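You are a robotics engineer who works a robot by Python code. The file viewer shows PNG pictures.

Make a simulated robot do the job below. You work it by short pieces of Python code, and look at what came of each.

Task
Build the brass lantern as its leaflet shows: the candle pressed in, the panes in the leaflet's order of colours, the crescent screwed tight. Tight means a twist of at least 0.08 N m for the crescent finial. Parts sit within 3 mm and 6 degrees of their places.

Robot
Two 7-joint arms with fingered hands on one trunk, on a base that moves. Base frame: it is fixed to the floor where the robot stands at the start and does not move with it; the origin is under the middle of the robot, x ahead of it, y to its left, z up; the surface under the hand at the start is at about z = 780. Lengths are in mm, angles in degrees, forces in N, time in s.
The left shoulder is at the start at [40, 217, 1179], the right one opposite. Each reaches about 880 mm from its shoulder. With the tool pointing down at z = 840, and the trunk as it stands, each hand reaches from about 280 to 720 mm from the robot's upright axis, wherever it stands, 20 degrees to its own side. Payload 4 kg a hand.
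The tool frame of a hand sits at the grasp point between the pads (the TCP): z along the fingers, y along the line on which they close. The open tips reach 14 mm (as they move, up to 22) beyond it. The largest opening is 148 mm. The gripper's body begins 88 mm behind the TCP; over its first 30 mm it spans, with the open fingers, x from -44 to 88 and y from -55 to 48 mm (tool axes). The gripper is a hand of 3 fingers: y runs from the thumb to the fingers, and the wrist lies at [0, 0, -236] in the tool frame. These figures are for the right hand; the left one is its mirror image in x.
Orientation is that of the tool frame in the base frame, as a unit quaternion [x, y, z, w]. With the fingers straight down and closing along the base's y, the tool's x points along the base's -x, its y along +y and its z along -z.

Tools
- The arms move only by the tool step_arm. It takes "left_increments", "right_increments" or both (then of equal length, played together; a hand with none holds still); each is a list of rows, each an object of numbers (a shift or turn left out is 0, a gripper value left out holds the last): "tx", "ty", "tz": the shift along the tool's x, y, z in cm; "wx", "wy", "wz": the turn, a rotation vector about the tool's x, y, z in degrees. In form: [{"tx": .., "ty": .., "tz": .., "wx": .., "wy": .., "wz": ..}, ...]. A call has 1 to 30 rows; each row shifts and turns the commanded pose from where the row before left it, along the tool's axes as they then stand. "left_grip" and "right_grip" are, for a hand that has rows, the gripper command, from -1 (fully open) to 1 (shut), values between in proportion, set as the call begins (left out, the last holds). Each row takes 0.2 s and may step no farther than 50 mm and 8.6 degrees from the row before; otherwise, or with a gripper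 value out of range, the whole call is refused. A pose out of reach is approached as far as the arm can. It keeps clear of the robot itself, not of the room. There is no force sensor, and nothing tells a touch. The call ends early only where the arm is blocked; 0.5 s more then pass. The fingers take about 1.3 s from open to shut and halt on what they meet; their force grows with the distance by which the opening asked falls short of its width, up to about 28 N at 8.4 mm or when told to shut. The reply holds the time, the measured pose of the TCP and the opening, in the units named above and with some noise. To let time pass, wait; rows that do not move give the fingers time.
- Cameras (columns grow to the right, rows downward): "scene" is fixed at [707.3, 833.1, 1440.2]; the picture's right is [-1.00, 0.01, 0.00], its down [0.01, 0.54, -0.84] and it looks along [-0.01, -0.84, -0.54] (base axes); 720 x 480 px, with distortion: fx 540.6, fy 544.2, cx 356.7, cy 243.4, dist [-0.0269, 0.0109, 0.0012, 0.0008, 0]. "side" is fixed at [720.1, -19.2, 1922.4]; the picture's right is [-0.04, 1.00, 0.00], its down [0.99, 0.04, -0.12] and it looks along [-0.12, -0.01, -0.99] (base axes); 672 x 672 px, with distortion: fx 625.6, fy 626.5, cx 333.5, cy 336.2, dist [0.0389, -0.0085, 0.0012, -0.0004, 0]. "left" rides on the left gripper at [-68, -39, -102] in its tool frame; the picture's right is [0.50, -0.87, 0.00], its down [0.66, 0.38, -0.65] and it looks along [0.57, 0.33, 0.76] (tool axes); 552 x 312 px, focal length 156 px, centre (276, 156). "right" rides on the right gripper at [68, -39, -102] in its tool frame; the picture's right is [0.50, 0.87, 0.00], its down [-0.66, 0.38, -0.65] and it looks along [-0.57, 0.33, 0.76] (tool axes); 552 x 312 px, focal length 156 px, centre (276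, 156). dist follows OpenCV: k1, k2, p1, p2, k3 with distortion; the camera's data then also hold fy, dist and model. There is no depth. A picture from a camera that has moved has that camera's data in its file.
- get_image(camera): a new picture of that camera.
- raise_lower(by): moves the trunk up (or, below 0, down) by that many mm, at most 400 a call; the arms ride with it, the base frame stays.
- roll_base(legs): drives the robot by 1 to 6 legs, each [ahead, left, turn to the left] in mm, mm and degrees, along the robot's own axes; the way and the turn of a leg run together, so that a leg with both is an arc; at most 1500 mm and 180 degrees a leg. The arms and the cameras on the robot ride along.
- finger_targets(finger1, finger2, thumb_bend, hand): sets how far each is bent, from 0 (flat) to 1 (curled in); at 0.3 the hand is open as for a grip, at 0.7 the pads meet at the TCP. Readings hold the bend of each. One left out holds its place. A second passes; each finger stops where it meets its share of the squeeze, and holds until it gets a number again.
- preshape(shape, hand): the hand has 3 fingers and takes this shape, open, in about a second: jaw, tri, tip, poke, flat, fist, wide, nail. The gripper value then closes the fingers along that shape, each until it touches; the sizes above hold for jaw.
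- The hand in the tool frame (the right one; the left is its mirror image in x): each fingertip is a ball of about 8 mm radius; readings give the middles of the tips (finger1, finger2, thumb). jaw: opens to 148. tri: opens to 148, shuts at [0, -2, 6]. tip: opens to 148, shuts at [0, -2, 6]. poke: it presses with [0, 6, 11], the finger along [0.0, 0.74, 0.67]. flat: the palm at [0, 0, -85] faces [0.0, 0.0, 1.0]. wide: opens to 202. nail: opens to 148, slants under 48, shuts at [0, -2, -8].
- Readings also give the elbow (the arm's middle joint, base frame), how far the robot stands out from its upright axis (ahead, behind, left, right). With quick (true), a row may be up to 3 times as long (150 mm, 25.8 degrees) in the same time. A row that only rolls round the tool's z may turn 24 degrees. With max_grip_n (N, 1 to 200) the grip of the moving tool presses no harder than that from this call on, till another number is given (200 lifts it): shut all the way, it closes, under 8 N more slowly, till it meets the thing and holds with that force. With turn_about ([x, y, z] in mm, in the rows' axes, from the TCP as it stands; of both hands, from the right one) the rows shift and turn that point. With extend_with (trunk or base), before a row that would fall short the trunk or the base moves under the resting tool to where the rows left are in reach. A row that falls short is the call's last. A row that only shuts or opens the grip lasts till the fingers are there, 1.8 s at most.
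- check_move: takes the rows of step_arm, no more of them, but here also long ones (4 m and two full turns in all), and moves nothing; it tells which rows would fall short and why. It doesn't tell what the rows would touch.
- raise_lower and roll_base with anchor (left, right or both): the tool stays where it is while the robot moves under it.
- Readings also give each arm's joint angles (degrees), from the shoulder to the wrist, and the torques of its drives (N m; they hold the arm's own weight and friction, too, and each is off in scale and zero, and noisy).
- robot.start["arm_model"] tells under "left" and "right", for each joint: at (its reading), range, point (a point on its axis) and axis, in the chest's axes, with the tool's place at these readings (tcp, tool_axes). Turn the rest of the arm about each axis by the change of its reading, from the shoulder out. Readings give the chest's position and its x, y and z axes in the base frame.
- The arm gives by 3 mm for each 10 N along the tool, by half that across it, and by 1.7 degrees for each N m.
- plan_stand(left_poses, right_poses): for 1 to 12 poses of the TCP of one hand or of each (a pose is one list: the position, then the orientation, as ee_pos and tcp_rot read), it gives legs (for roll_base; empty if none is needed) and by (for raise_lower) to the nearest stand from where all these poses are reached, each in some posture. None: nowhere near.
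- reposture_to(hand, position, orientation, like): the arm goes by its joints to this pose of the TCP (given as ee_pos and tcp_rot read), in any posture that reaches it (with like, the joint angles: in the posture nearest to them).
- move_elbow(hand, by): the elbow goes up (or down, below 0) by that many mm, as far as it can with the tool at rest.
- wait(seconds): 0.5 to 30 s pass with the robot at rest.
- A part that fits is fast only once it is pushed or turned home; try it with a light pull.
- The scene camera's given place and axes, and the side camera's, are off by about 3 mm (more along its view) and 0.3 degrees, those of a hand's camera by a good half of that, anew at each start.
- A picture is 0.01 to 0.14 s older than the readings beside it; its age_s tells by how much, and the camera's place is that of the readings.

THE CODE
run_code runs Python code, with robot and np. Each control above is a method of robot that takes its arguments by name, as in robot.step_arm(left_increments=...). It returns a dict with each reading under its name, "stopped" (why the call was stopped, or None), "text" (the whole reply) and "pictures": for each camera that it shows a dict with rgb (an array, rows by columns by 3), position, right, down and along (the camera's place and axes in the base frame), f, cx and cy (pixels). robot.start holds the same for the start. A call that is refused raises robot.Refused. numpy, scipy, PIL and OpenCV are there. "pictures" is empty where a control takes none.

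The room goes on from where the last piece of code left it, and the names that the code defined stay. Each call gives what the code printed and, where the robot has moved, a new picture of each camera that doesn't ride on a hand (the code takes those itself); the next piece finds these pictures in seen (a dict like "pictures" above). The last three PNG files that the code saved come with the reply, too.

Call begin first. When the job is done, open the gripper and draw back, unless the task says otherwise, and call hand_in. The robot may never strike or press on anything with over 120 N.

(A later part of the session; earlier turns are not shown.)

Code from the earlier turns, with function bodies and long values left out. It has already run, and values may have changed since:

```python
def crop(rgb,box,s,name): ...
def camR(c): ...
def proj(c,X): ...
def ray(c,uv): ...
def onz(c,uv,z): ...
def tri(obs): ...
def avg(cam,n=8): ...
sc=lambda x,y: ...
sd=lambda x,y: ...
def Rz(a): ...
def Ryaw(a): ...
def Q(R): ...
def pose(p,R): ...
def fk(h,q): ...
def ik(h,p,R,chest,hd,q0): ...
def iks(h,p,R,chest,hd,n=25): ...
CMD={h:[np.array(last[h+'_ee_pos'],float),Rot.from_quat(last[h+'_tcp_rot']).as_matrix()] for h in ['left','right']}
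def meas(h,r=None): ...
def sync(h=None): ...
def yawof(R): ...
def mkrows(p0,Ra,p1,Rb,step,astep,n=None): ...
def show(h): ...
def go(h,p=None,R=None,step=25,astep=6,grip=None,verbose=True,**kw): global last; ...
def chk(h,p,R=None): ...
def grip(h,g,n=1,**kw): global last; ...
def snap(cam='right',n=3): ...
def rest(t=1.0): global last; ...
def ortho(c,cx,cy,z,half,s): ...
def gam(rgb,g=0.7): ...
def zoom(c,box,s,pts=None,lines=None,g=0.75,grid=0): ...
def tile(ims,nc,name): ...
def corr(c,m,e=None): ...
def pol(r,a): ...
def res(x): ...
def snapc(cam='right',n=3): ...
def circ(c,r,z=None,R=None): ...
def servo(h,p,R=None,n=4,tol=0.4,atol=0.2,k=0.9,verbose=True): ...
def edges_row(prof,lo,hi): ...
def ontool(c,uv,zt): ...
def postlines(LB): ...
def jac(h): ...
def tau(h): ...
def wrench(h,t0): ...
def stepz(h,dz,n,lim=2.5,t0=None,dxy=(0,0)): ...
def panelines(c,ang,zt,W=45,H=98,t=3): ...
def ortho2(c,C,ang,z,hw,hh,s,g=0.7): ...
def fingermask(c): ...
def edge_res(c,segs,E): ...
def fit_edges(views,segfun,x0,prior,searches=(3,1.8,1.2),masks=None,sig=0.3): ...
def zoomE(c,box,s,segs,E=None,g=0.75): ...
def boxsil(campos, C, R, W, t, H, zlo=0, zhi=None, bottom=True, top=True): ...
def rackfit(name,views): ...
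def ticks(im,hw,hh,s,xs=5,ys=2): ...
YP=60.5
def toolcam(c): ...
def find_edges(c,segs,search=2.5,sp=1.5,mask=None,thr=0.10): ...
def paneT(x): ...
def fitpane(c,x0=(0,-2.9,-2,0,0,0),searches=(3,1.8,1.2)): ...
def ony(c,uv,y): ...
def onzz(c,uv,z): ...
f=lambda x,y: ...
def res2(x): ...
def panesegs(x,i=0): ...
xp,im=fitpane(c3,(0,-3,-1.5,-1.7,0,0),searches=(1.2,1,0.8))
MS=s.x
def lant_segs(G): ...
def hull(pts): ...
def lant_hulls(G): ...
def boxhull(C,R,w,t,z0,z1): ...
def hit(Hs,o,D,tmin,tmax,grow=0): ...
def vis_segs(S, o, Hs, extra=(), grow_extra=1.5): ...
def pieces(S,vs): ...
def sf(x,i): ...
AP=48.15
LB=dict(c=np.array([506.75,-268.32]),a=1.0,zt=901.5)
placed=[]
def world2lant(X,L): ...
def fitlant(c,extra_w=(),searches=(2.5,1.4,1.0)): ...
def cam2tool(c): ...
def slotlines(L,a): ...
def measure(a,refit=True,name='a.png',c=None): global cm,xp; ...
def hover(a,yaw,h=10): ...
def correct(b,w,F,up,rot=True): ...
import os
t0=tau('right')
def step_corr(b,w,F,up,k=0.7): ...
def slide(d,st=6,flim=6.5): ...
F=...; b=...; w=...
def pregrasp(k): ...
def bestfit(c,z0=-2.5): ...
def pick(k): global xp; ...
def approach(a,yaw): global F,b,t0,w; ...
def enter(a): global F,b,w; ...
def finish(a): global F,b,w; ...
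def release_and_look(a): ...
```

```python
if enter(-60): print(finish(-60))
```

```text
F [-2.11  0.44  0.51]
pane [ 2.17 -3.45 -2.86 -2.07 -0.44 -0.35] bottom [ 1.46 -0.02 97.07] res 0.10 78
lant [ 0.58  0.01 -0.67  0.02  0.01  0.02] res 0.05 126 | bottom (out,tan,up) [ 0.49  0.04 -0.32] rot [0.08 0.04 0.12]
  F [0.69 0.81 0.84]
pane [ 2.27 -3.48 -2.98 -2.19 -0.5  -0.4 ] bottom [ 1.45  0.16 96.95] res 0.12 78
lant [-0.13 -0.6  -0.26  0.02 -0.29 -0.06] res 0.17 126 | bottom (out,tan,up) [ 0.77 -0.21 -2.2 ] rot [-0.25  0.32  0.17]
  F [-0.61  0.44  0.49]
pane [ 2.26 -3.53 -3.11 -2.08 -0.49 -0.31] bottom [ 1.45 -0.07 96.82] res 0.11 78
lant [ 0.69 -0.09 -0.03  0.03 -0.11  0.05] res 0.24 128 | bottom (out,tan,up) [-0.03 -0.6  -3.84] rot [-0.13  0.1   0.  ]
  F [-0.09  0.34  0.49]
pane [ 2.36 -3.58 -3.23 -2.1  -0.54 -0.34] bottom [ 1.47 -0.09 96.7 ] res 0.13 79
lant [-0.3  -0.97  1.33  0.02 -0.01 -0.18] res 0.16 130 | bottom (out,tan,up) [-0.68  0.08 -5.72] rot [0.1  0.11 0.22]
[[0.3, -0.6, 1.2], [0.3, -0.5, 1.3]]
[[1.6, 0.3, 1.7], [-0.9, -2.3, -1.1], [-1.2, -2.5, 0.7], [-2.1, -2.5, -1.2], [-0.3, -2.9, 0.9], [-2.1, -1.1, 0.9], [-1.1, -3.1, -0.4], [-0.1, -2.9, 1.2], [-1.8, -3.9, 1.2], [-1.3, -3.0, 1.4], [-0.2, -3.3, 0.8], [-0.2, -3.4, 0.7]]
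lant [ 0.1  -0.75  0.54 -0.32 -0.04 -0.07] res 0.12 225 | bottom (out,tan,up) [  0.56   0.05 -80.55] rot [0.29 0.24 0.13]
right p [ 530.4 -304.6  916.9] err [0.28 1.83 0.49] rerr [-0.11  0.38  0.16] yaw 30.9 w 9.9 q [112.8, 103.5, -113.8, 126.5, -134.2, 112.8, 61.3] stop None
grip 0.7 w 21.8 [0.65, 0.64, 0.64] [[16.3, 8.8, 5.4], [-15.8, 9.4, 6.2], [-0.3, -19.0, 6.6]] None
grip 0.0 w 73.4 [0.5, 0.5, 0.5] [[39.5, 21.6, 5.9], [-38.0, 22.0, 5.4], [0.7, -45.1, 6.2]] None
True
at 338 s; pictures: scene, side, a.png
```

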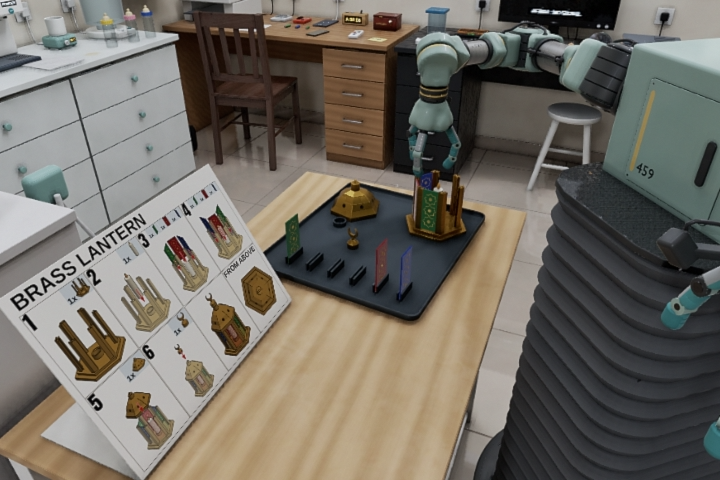

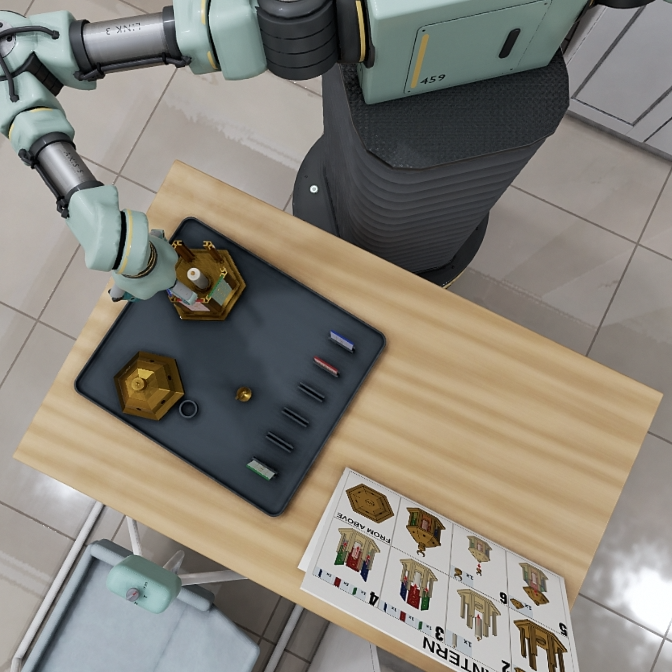

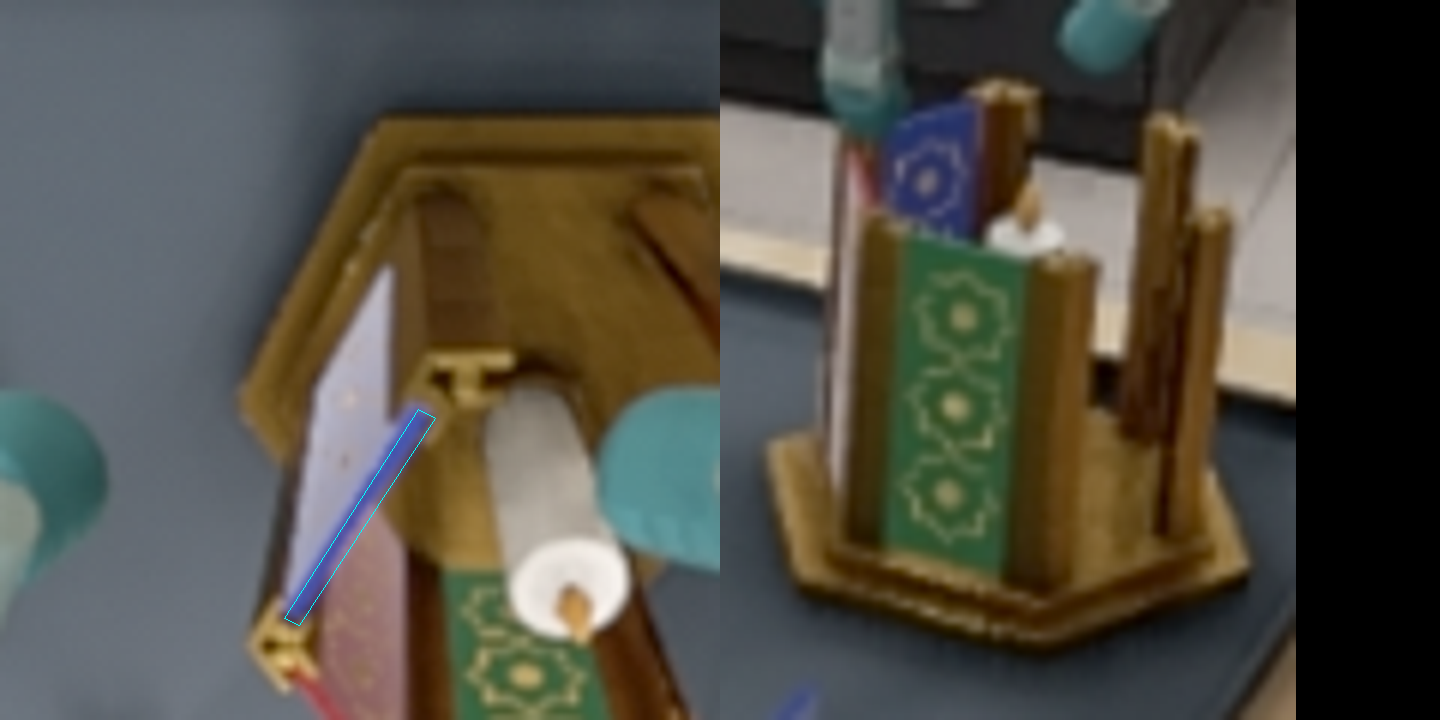

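```python
LB['c']=np.array([506.55,-267.9])
pick('g1'); os.replace('a.png','b.png')
assert abs(xp[3])<4 and abs(xp[5])<4 and -5<xp[2]<1
approach(-120,-29.0)
```

```text
rack offset [-0.35  0.74 -0.13] 0.09047512022074788 58
right p [ 827.2 -137.1  879.8] err [-0.28  2.11 -0.7 ] rerr [-0.27  0.24  0.01] yaw 60.5 w 29.7 q [90.6, 45.6, -105.2, 61.6, -110.1, 92.4, 32.1] stop None
grip 0.8 w 14.4 [0.65, 0.66, 0.66] [[13.3, 7.8, 6.2], [-14.7, 7.5, 7.0], [0.2, -14.5, 6.3]] None
grip 1.0 w 2.6 [0.7, 0.7, 0.69] [[5.9, 5.2, 4.8], [-7.3, 5.1, 4.8], [-0.4, -8.5, 6.0]] None
grip 1.0 w 2.1 [0.71, 0.71, 0.69] [[5.7, 4.0, 5.0], [-5.9, 5.4, 4.7], [-0.4, -8.5, 6.0]] None
inliers 64
pane [ 1.04 -3.52 -4.1  -1.57 -0.34 -0.36] bottom [ 0.48 -0.91 95.86] res 0.11 79
right p [ 484.3 -305.9 1006.7] err [-0.65  1.14  0.4 ] rerr [0.03 0.31 0.03] yaw -29.3 w 2.0 q [112.5, 106.4, -92.0, 131.2, -138.1, 143.2, 104.2] stop None
pane [ 1.77 -3.56 -4.96 -1.13  1.9  -0.59] bottom [ 4.93 -1.7  94.97] res 0.16 71
lant [-0.24 -0.02  1.12 -0.12 -0.08 -0.01] res 0.06 110 | bottom (out,tan,up) [-0.06 -5.6  10.82] rot [-2.53 -0.49  0.2 ]
pane [ 1.87 -3.54 -5.46 -1.46  1.44 -0.89] bottom [ 4.27 -1.15 94.48] res 0.16 70
lant [ 0.71 -0.37  0.82 -0.11 -0.06  0.05] res 0.09 121 | bottom (out,tan,up) [-1.22  1.09  5.34] rot [0.37 0.49 0.49]
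  F [ 2.42 -0.17 -0.18]
pane [ 2.31 -3.76 -6.17 -1.27  1.82 -1.23] bottom [ 5.35 -1.69 93.76] res 0.16 72
lant [ 0.45  0.91 -0.08  0.03 -0.01 -0.04] res 0.18 121 | bottom (out,tan,up) [-0.23 -0.54  3.56] rot [0.   0.3  0.95]
  F [ 2.53 -0.92 -0.28]
pane [ 2.33 -3.83 -6.21 -1.13  1.86 -0.99] bottom [ 5.43 -1.98 93.73] res 0.18 74
lant [-0.59  0.22  0.14 -0.01 -0.01 -0.24] res 0.28 120 | bottom (out,tan,up) [-0.21  0.19  2.21] rot [0.03 0.13 0.92]
at 366 s; pictures: scene, side, b.png, a.png
```

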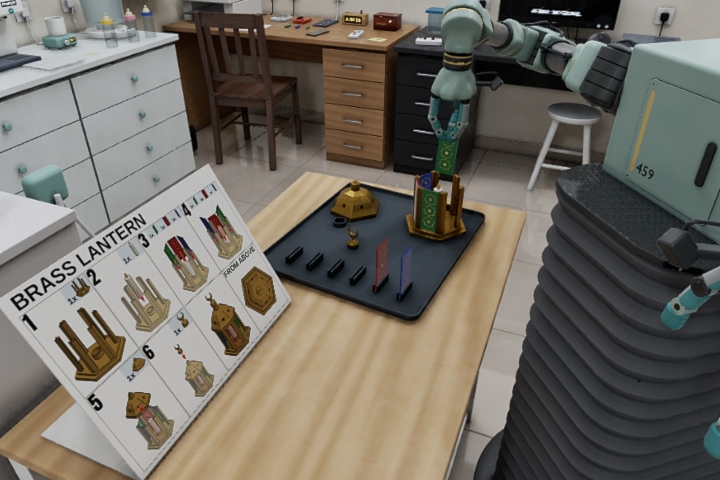

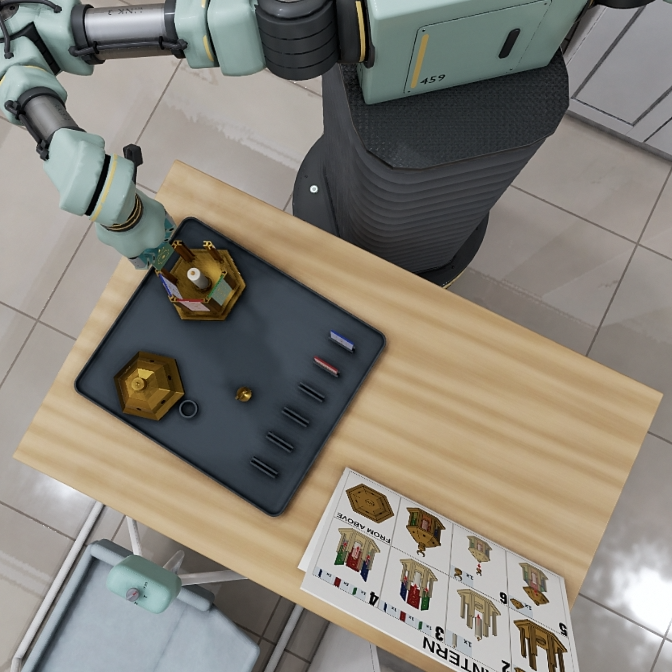

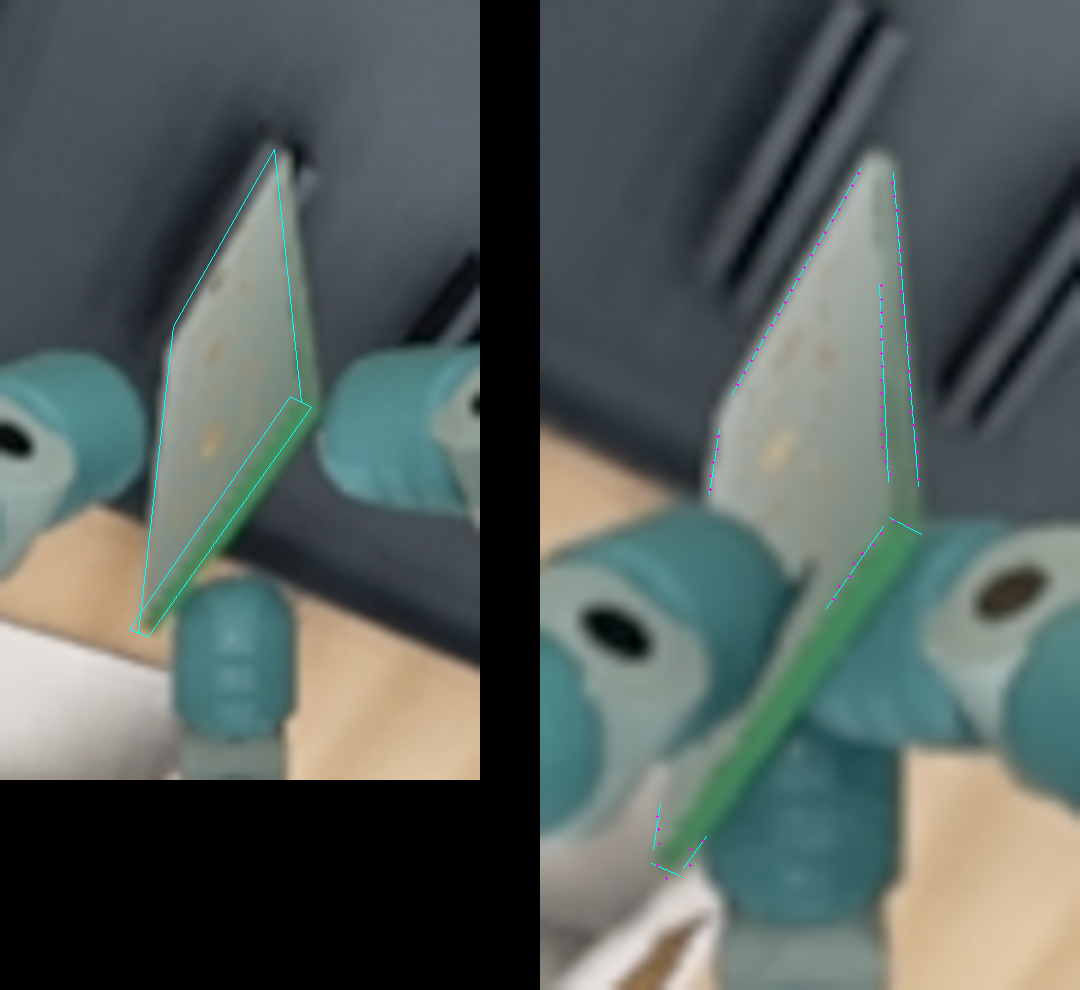

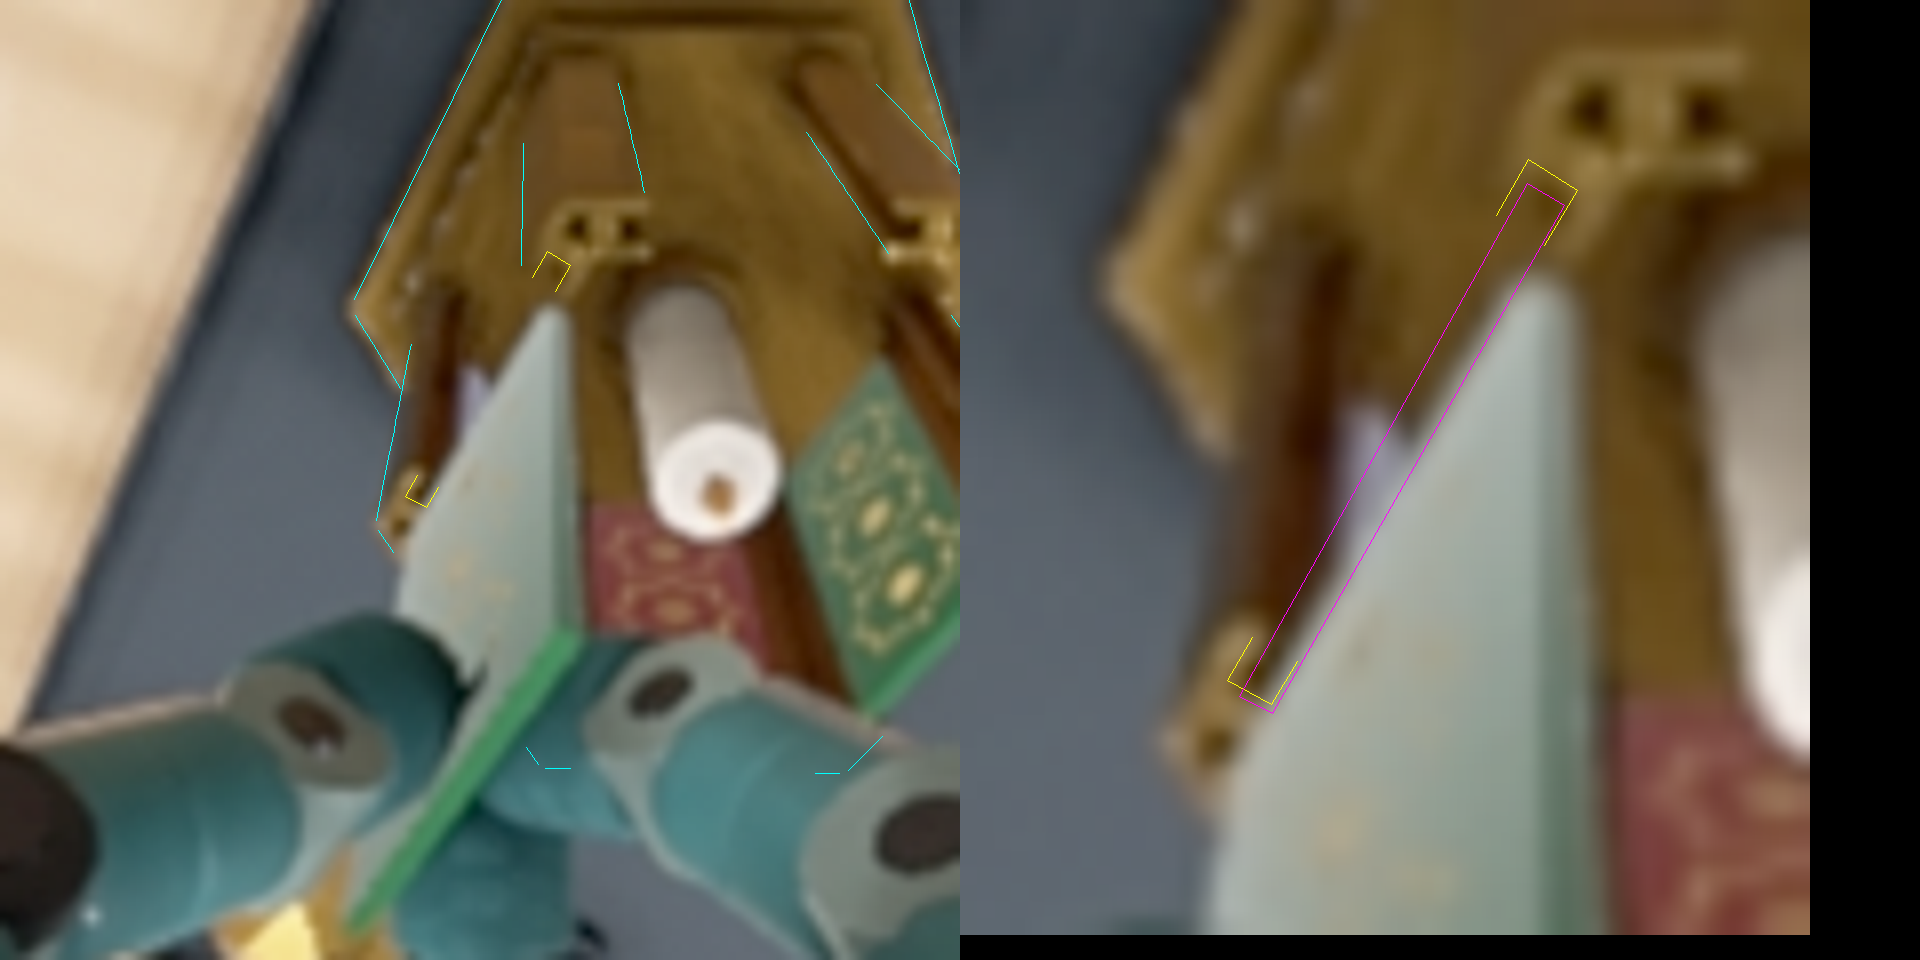

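```python
go('right',CMD['right'][0]+[0,0,5],step=2.5,verbose=False); rest(0.7)
c=snapc(n=4)
def bestfit(c,z0=-2.5,x0=0.5):
    best=None; ct=toolcam(c)
    for rx in (-5,-4,-3,-2,-1,0,1,2):
        x,Es,r,n=fit_edges([ct],panesegs,(x0,-3.3,z0,rx,0,0),[1.5,0.6,1.5,3,2,1.5],searches=(1.3,1.0))
        rr=np.abs(edge_res(ct,panesegs(x),Es[0])); k=np.array([e[0] for e in Es[0]]); g=np.array([e[2] for e in Es[0]])
        sc_=((rr<0.3)*np.minimum(g,0.6)).sum()
        if best is None or sc_>best[0]: best=(sc_,x)
    print('score',best[0]); return best[1]
xp,im=fitpane(c,bestfit(c,-4,1),searches=(1,0.8)); im.save('b.png')
b,w,F=measure(-120,c=c)
```

```text
score 37.46001356347055
pane [ 0.45 -2.93 -3.46 -2.57 -0.22  0.35] bottom [ 0.07  1.33 96.44] res 0.09 77
pane [ 0.43 -2.91 -3.42 -2.56 -0.22  0.35] bottom [ 0.05  1.33 96.48] res 0.09 77
lant [-0.86  0.91  0.31  0.05  0.02 -0.  ] res 0.10 121 | bottom (out,tan,up) [-2.91  5.51  4.07] rot [ 2.07  1.62 -0.64]
at 367 s; pictures: scene, side, b.png, a.png
```

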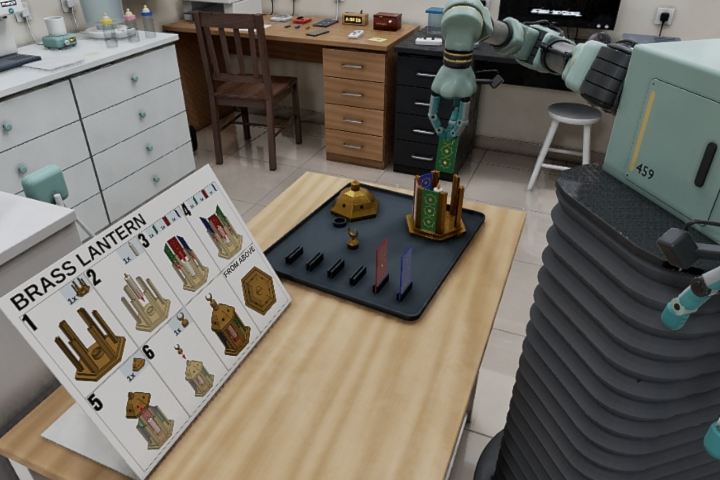

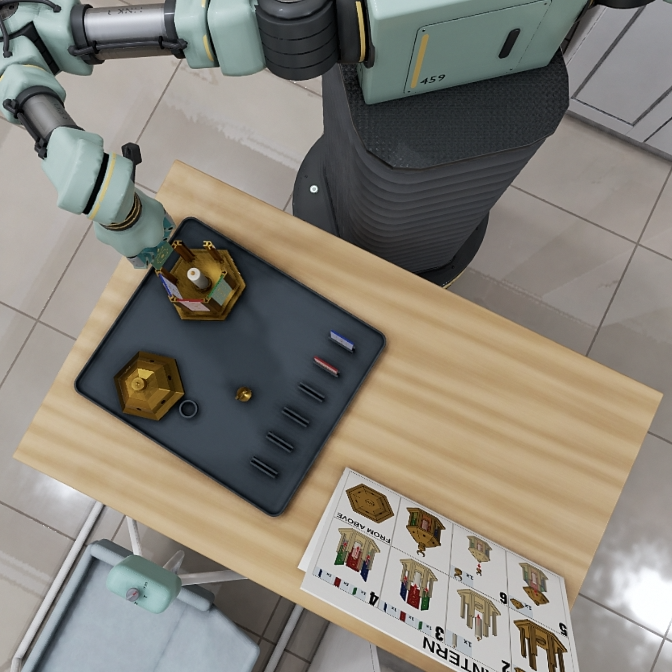

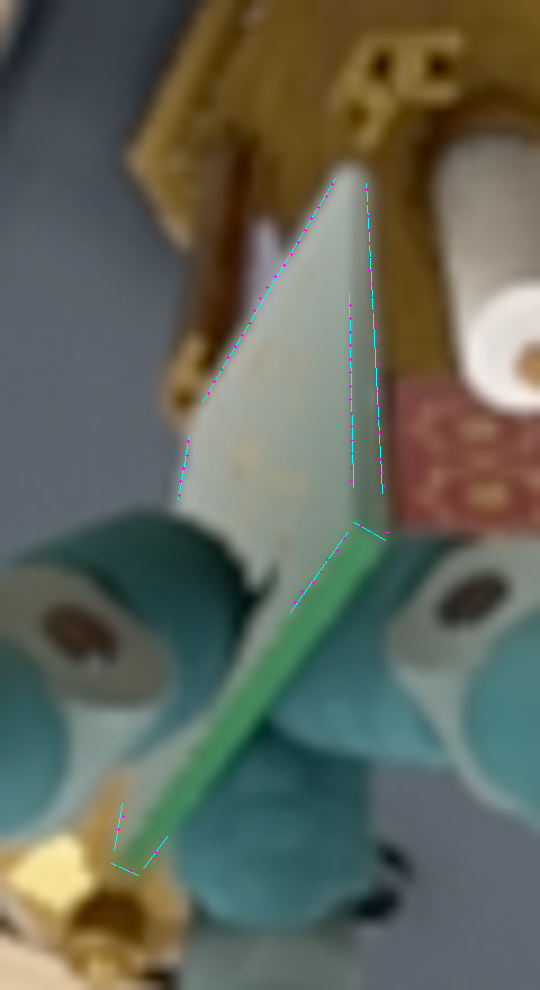

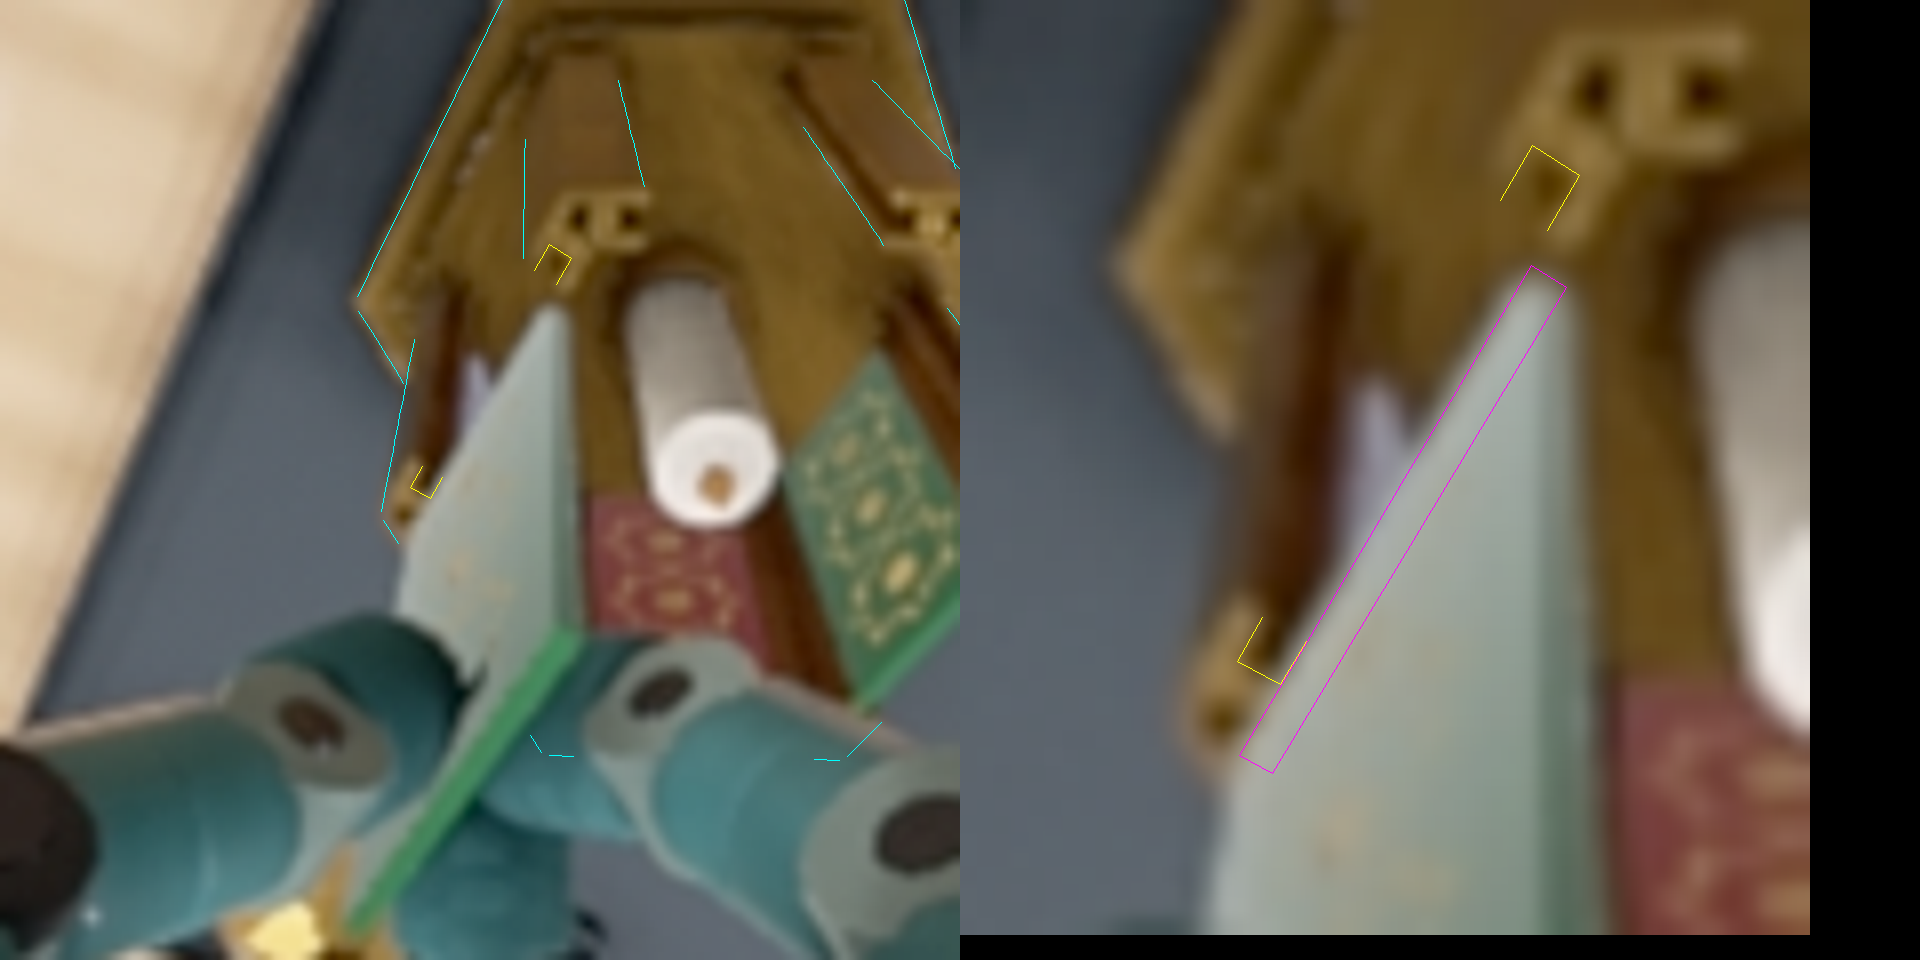

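```python
def align(a):
    global b,w,F,t0
    correct(b,w,F,5.0,rot=np.abs(w).max()>0.5); b,w,F=measure(a); t0=tau('right')
    step_corr(b,w,F,3.0,k=0.6); b,w,F=measure(a)
    step_corr(b,w,F,1.5,k=0.5); b,w,F=measure(a)
    for i in range(3):
        if np.abs(b[:2]).max()<0.4: break
        step_corr(b,w,F,max(b[2]-0.5,0.8),k=0.45); b,w,F=measure(a)
def approach(a,yaw):
    global b,w,F,t0,xp
    p,Rh=hover(a,yaw,11)
    q=CMD['right'][0].copy(); q[2]=1030; go('right',q,verbose=False)
    go('right',(p+[0,0,21]+q)/2,Ryaw((YP+yaw)/2),verbose=False)
    go('right',p+[0,0,21],Rh,verbose=False)
    go('right',p,step=6); rest(1)
    c=snapc(n=4); xp=bestfit(c,xp[2],xp[0]); b,w,F=measure(a,c=c)
    align(a)
correct(b,w,F,8.0); b,w,F=measure(-120)
align(-120)
```

```text
pane [ 0.59 -3.08 -3.81 -2.67 -0.28  0.42] bottom [ 0.1   1.34 96.09] res 0.09 78
lant [ 0.61  0.23  1.46 -0.03 -0.03  0.25] res 0.09 111 | bottom (out,tan,up) [ 0.49 -1.09  8.15] rot [ 0.18 -0.24 -0.47]
pane [ 0.51 -3.01 -3.58 -2.66 -0.3   0.46] bottom [-0.01  1.39 96.31] res 0.10 78
lant [ 0.78 -0.3  -0.07 -0.03 -0.01  0.11] res 0.10 115 | bottom (out,tan,up) [-0.13  0.46  4.48] rot [ 0.26 -0.26 -0.32]
  F [ 0.52 -2.09 -0.18]
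pane [ 0.53 -3.02 -3.6  -2.66 -0.3   0.41] bottom [ 0.02  1.4  96.3 ] res 0.08 78
lant [-1.4   1.47  1.01 -0.03 -0.    0.14] res 0.13 115 | bottom (out,tan,up) [-0.07  0.55  3.69] rot [ 0.24 -0.27 -0.33]
  F [ 1.58 -1.02  1.09]
pane [ 0.65 -3.07 -3.81 -2.67 -0.32  0.35] bottom [ 0.1   1.36 96.08] res 0.08 78
lant [-0.72 -1.56  0.64 -0.13 -0.    0.31] res 0.09 113 | bottom (out,tan,up) [ 0.54 -0.51  1.5 ] rot [ 0.26 -0.28 -0.53]
  F [0.36 0.   0.28]
pane [ 0.57 -3.08 -3.83 -2.67 -0.25  0.42] bottom [ 0.14  1.36 96.07] res 0.09 78
lant [-0.18  0.8   0.39  0.02  0.04 -0.16] res 0.16 114 | bottom (out,tan,up) [-0.49  0.57  0.96] rot [ 0.15 -0.25 -0.11]
  F [-2.29 -0.4  -0.03]
pane [ 0.66 -3.12 -3.9  -2.69 -0.29  0.42] bottom [ 0.16  1.33 95.99] res 0.09 78
lant [-0.15  0.83  0.37  0.    0.03 -0.12] res 0.16 114 | bottom (out,tan,up) [-0.44  0.54  1.06] rot [ 0.2  -0.22 -0.15]
  F [-0.89 -0.76  1.48]
pane [ 0.64 -3.09 -3.85 -2.68 -0.31  0.37] bottom [ 0.12  1.35 96.05] res 0.08 78
lant [-0.08  0.82  0.4   0.01  0.04 -0.16] res 0.15 115 | bottom (out,tan,up) [-0.44  0.54  0.97] rot [ 0.21 -0.23 -0.06]
at 376 s; pictures: scene, side, a.png
```

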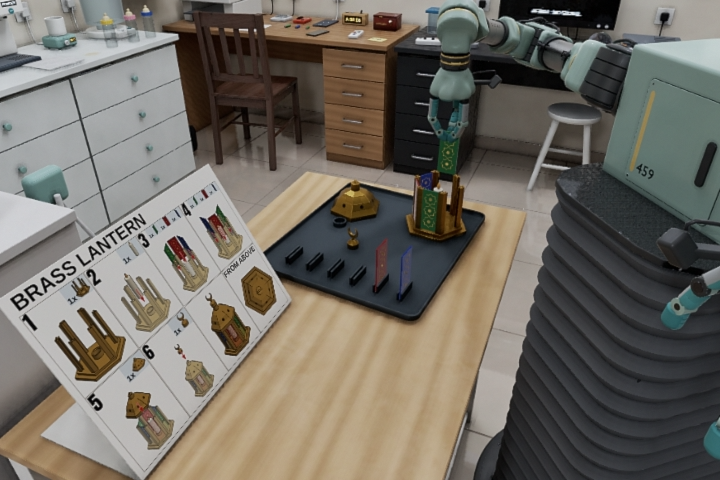

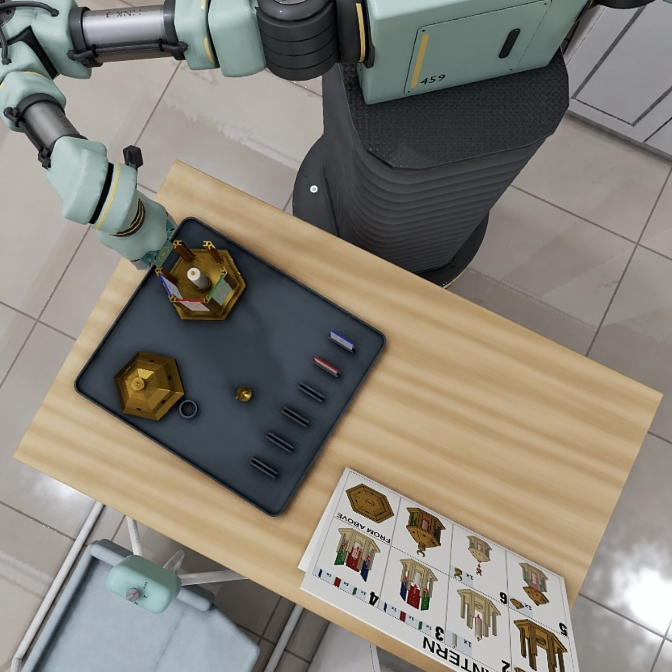

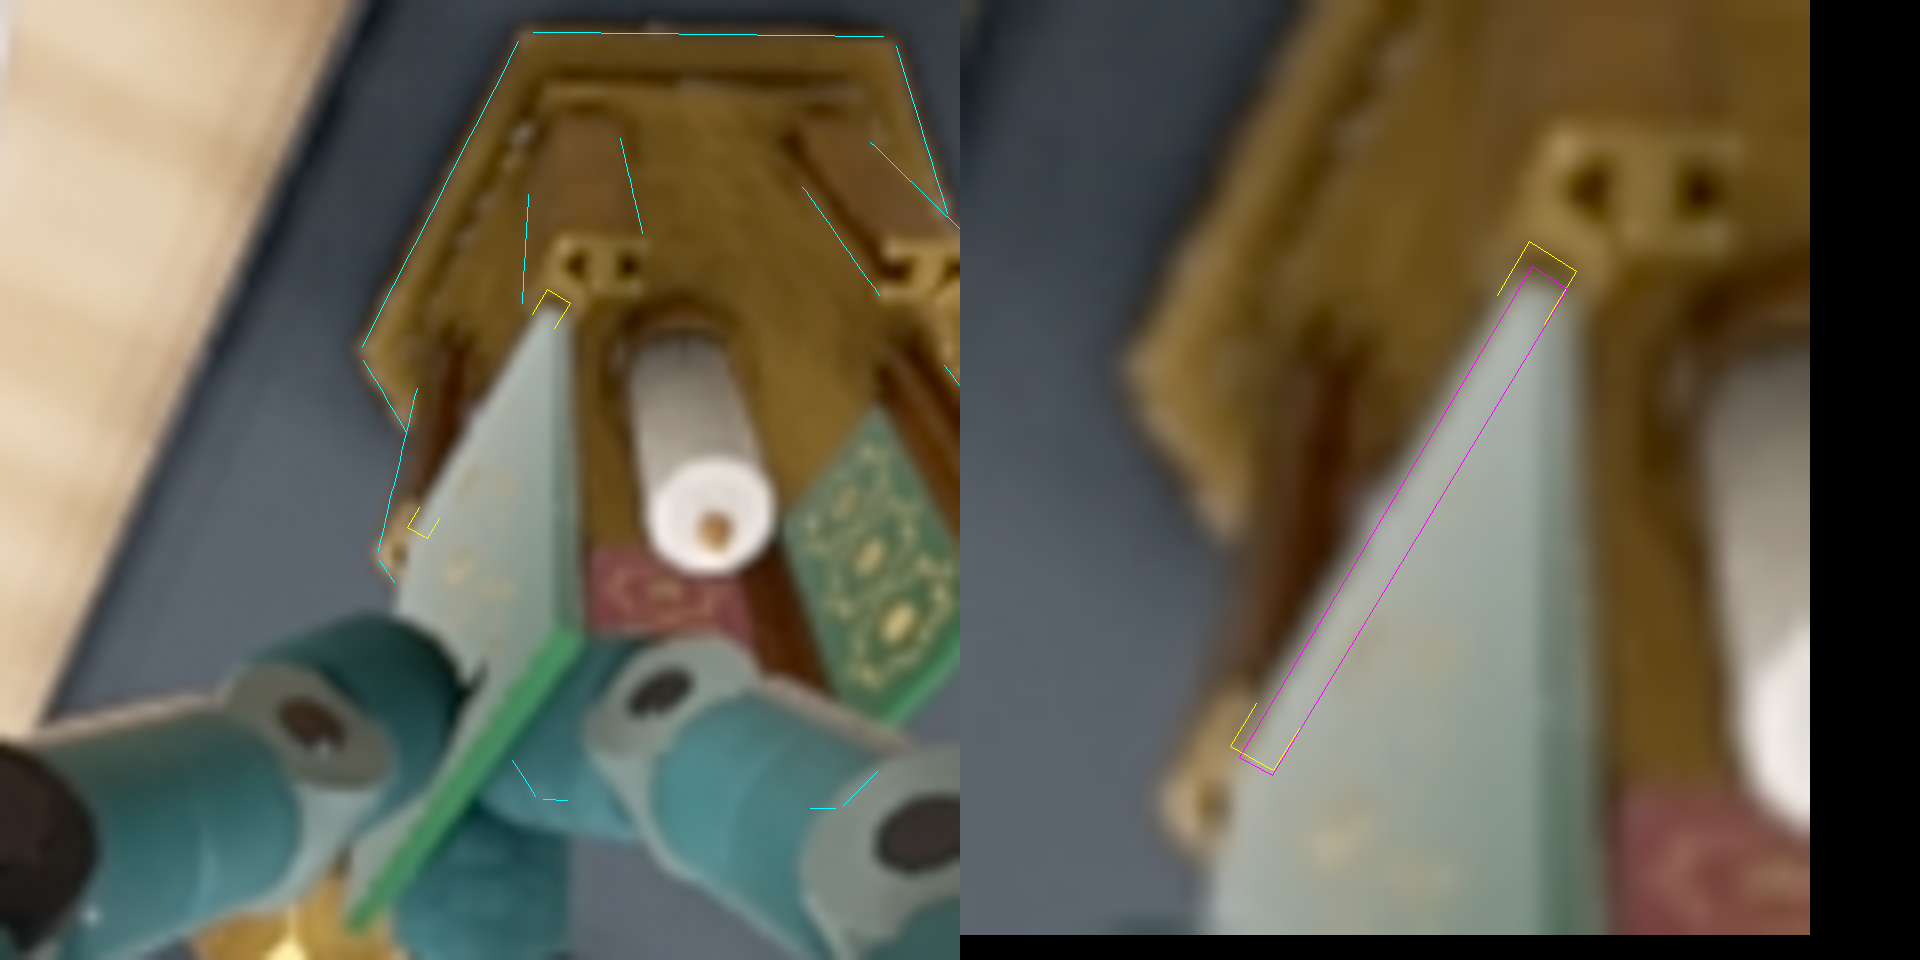

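```python
def finish(a):
    global b,w,F
    d0=-b[2]; D=xp[2]+100-18.5
    ok=slide(8,4) and slide(D-8-d0); rest(0.5)
    if not ok: measure(a); return False
    b,w,F=measure(a,refit=False); show('right')
    if abs(b[2]+D)>4: print('unexpected depth'); return False
    release_and_look(a); placed.append(a); return True
b[:2]=0
if enter(-120): print(finish(-120))
```

```text
F [ 1.1  -1.12  1.07]
pane [ 0.62 -3.08 -3.83 -2.67 -0.27  0.38] bottom [ 0.15  1.36 96.07] res 0.09 78
lant [-0.24 -0.04  1.17 -0.03 -0.02  0.26] res 0.09 117 | bottom (out,tan,up) [-0.11 -0.19 -1.52] rot [ 0.17 -0.35 -0.42]
  F [ 1.14 -1.15  0.86]
pane [ 0.77 -3.19 -4.13 -2.71 -0.26  0.34] bottom [ 0.32  1.29 95.76] res 0.09 77
lant [ 1.04  0.29  0.24 -0.08 -0.03  0.22] res 0.08 116 | bottom (out,tan,up) [ 0.26 -0.27 -2.31] rot [ 0.18 -0.2  -0.43]
  F [ 0.76 -1.61  1.01]
pane [ 0.72 -3.14 -4.02 -2.69 -0.27  0.36] bottom [ 0.26  1.32 95.87] res 0.11 77
lant [-0.41  0.68  1.31 -0.04 -0.02  0.4 ] res 0.08 120 | bottom (out,tan,up) [ 0.17 -0.03 -3.78] rot [ 0.19 -0.26 -0.41]
  F [-0.67 -1.86 -0.27]
pane [ 0.66 -3.15 -4.01 -2.7  -0.29  0.43] bottom [ 0.16  1.33 95.89] res 0.09 76
lant [-0.51  1.35  0.57  0.02  0.03 -0.13] res 0.20 119 | bottom (out,tan,up) [-0.3  -0.25 -6.53] rot [ 0.19 -0.24 -0.12]
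[[-0.2, -1.4, 2.5], [-1.1, -1.5, 2.7]]
[[2.3, -3.1, 1.0], [-0.7, -1.7, 1.3], [2.9, -2.8, 2.0], [2.4, -4.1, 2.1], [3.3, -2.2, 1.1], [0.9, -2.8, 2.2], [-0.0, -2.6, 1.0], [2.7, -3.0, 1.0], [3.9, -3.3, 1.3], [3.0, -3.4, 1.4], [2.7, -2.8, 0.7]]
lant [ 1.29  0.63 -0.09 -0.09 -0.07 -0.19] res 0.13 173 | bottom (out,tan,up) [  1.06  -0.29 -77.58] rot [ 0.17 -0.18 -0.06]
right p [ 484.4 -307.6  918.8] err [ 0.83  0.61 -0.92] rerr [-0.18  0.19  0.05] yaw -28.9 w 2.0 q [110.2, 109.4, -109.8, 133.0, -136.9, 119.3, 117.8] stop None
grip 0.7 w 21.3 [0.64, 0.64, 0.64] [[16.3, 9.7, 5.5], [-17.1, 9.9, 6.3], [0.5, -18.0, 6.6]] None
grip 0.0 w 73.0 [0.5, 0.5, 0.5] [[37.5, 22.1, 6.4], [-38.2, 21.5, 5.6], [-0.5, -45.2, 6.4]] None
True
at 396 s; pictures: scene, side, a.png
```

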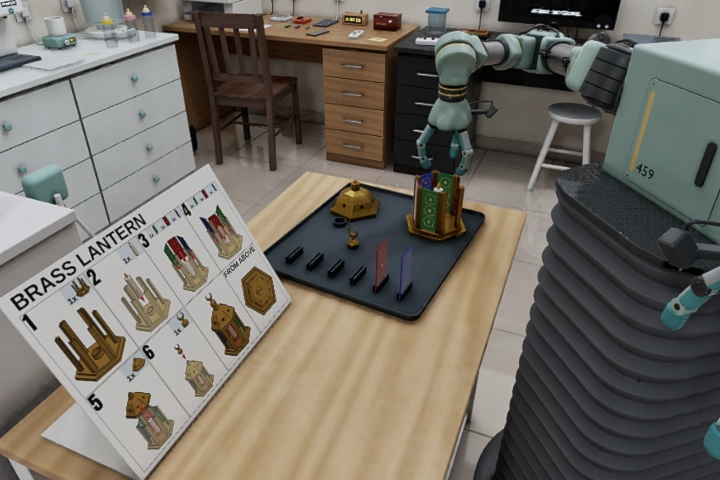

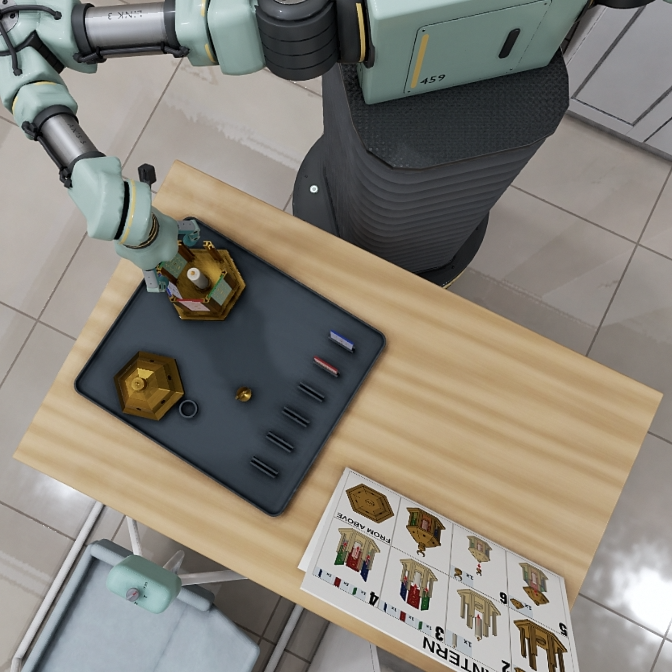

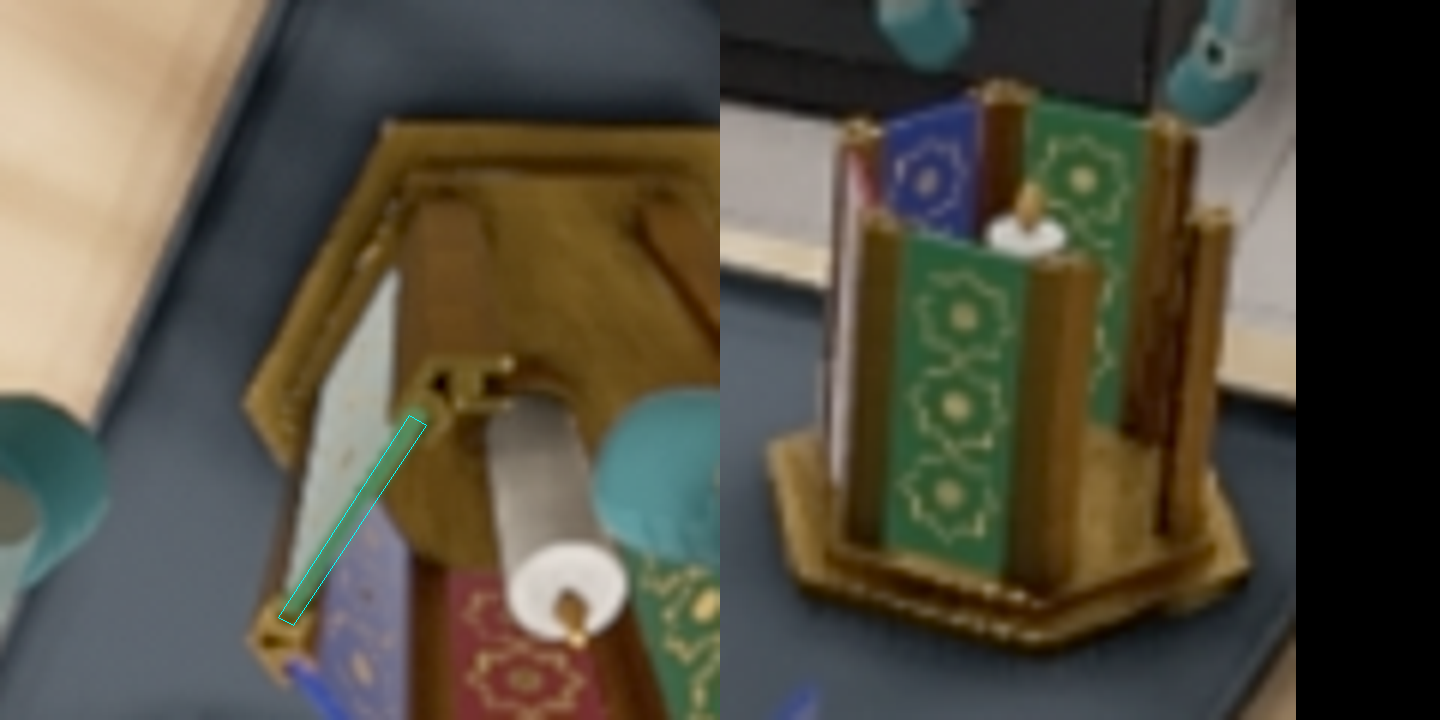

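```python
pick('r2'); os.replace('a.png','b.png')
assert abs(xp[3])<4.5 and abs(xp[5])<4 and -6<xp[2]<1
p,Rh=hover(180,91.0,11); chk('right',p+[0,0,21],Rh)
approach(180,91.0)
```

```text
rack offset [-0.71  0.44 -0.13] 0.07228215013729589 54
right p [647.2 -33.8 878.7] err [ 0.85  3.15 -1.8 ] rerr [-0.13  0.45  0.01] yaw 60.5 w 30.3 q [93.2, 53.1, -107.4, 113.9, -120.8, 90.3, 78.7] stop None
grip 0.8 w 12.8 [0.7, 0.71, 0.66] [[7.7, 4.9, 3.8], [-6.9, 4.4, 3.1], [0.5, -11.7, 3.8]] None
grip 1.0 w 12.1 [0.71, 0.71, 0.67] [[6.4, 4.5, 3.3], [-6.7, 3.7, 2.9], [-0.5, -10.5, 3.7]] None
grip 1.0 w 10.2 [0.71, 0.71, 0.67] [[6.2, 3.8, 2.3], [-5.5, 3.5, 3.4], [0.4, -10.7, 3.4]] None
score 38.13512734977841
pane [ 2.02 -3.57 -4.95 -1.4  -0.1   0.78] bottom [ 1.85 -1.25 95.02] res 0.08 83
every row is in reach
right fingertips at the last pose, as now bent (base frame): [[451.0, -271.0, 1024.0], [450.0, -260.0, 1024.0], [464.0, -265.0, 1023.0]]
right p [ 454.6 -264.3 1006. ] err [ 0.72  2.13 -0.46] rerr [-0.33  0.5  -0.01] yaw 91.8 w 10.1 q [116.0, 108.3, -93.6, 142.6, -132.5, 139.5, -4.0] stop None
score 34.99061909711093
pane [ 1.88 -3.65 -4.8  -1.78 -0.03  0.91] bottom [ 1.81 -0.69 95.16] res 0.09 81
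lant [-0.27  0.83  0.76  0.   -0.09  0.14] res 0.18 145 | bottom (out,tan,up) [ 0.52 -0.19  9.7 ] rot [ 0.39 -0.8  -0.37]
pane [ 1.97 -3.69 -4.88 -1.81 -0.02  0.9 ] bottom [ 1.91 -0.69 95.08] res 0.08 79
lant [-0.08  0.84  1.15  0.03 -0.06  0.22] res 0.20 146 | bottom (out,tan,up) [-0.4   0.02  5.06] rot [-0.05  0.11  0.11]
  F [-2.03 -0.21 -1.96]
pane [ 1.94 -3.69 -4.99 -1.81  0.03  0.89] bottom [ 1.97 -0.69 94.97] res 0.09 80
lant [-0.79 -0.38  1.04 -0.03 -0.01  0.13] res 0.19 145 | bottom (out,tan,up) [0.52 0.   3.24] rot [-0.04  0.11  0.26]
  F [ 1.3   0.16 -0.35]
pane [ 2.03 -3.72 -5.05 -1.83 -0.05  0.9 ] bottom [ 1.92 -0.7  94.91] res 0.07 80
lant [-1.59 -0.05  0.67  0.04 -0.13 -0.08] res 0.16 146 | bottom (out,tan,up) [ 0.24 -1.03  1.59] rot [-0.09  0.03  0.38]
  F [ 0.35 -0.43 -1.02]
pane [ 2.03 -3.74 -5.06 -1.83 -0.01  0.92] bottom [ 1.99 -0.71 94.89] res 0.08 80
lant [ 0.21  0.49  0.36 -0.06 -0.05 -0.13] res 0.19 148 | bottom (out,tan,up) [0.2  0.12 1.28] rot [-0.05  0.05  0.38]
at 426 s; pictures: scene, side, b.png, a.png
```

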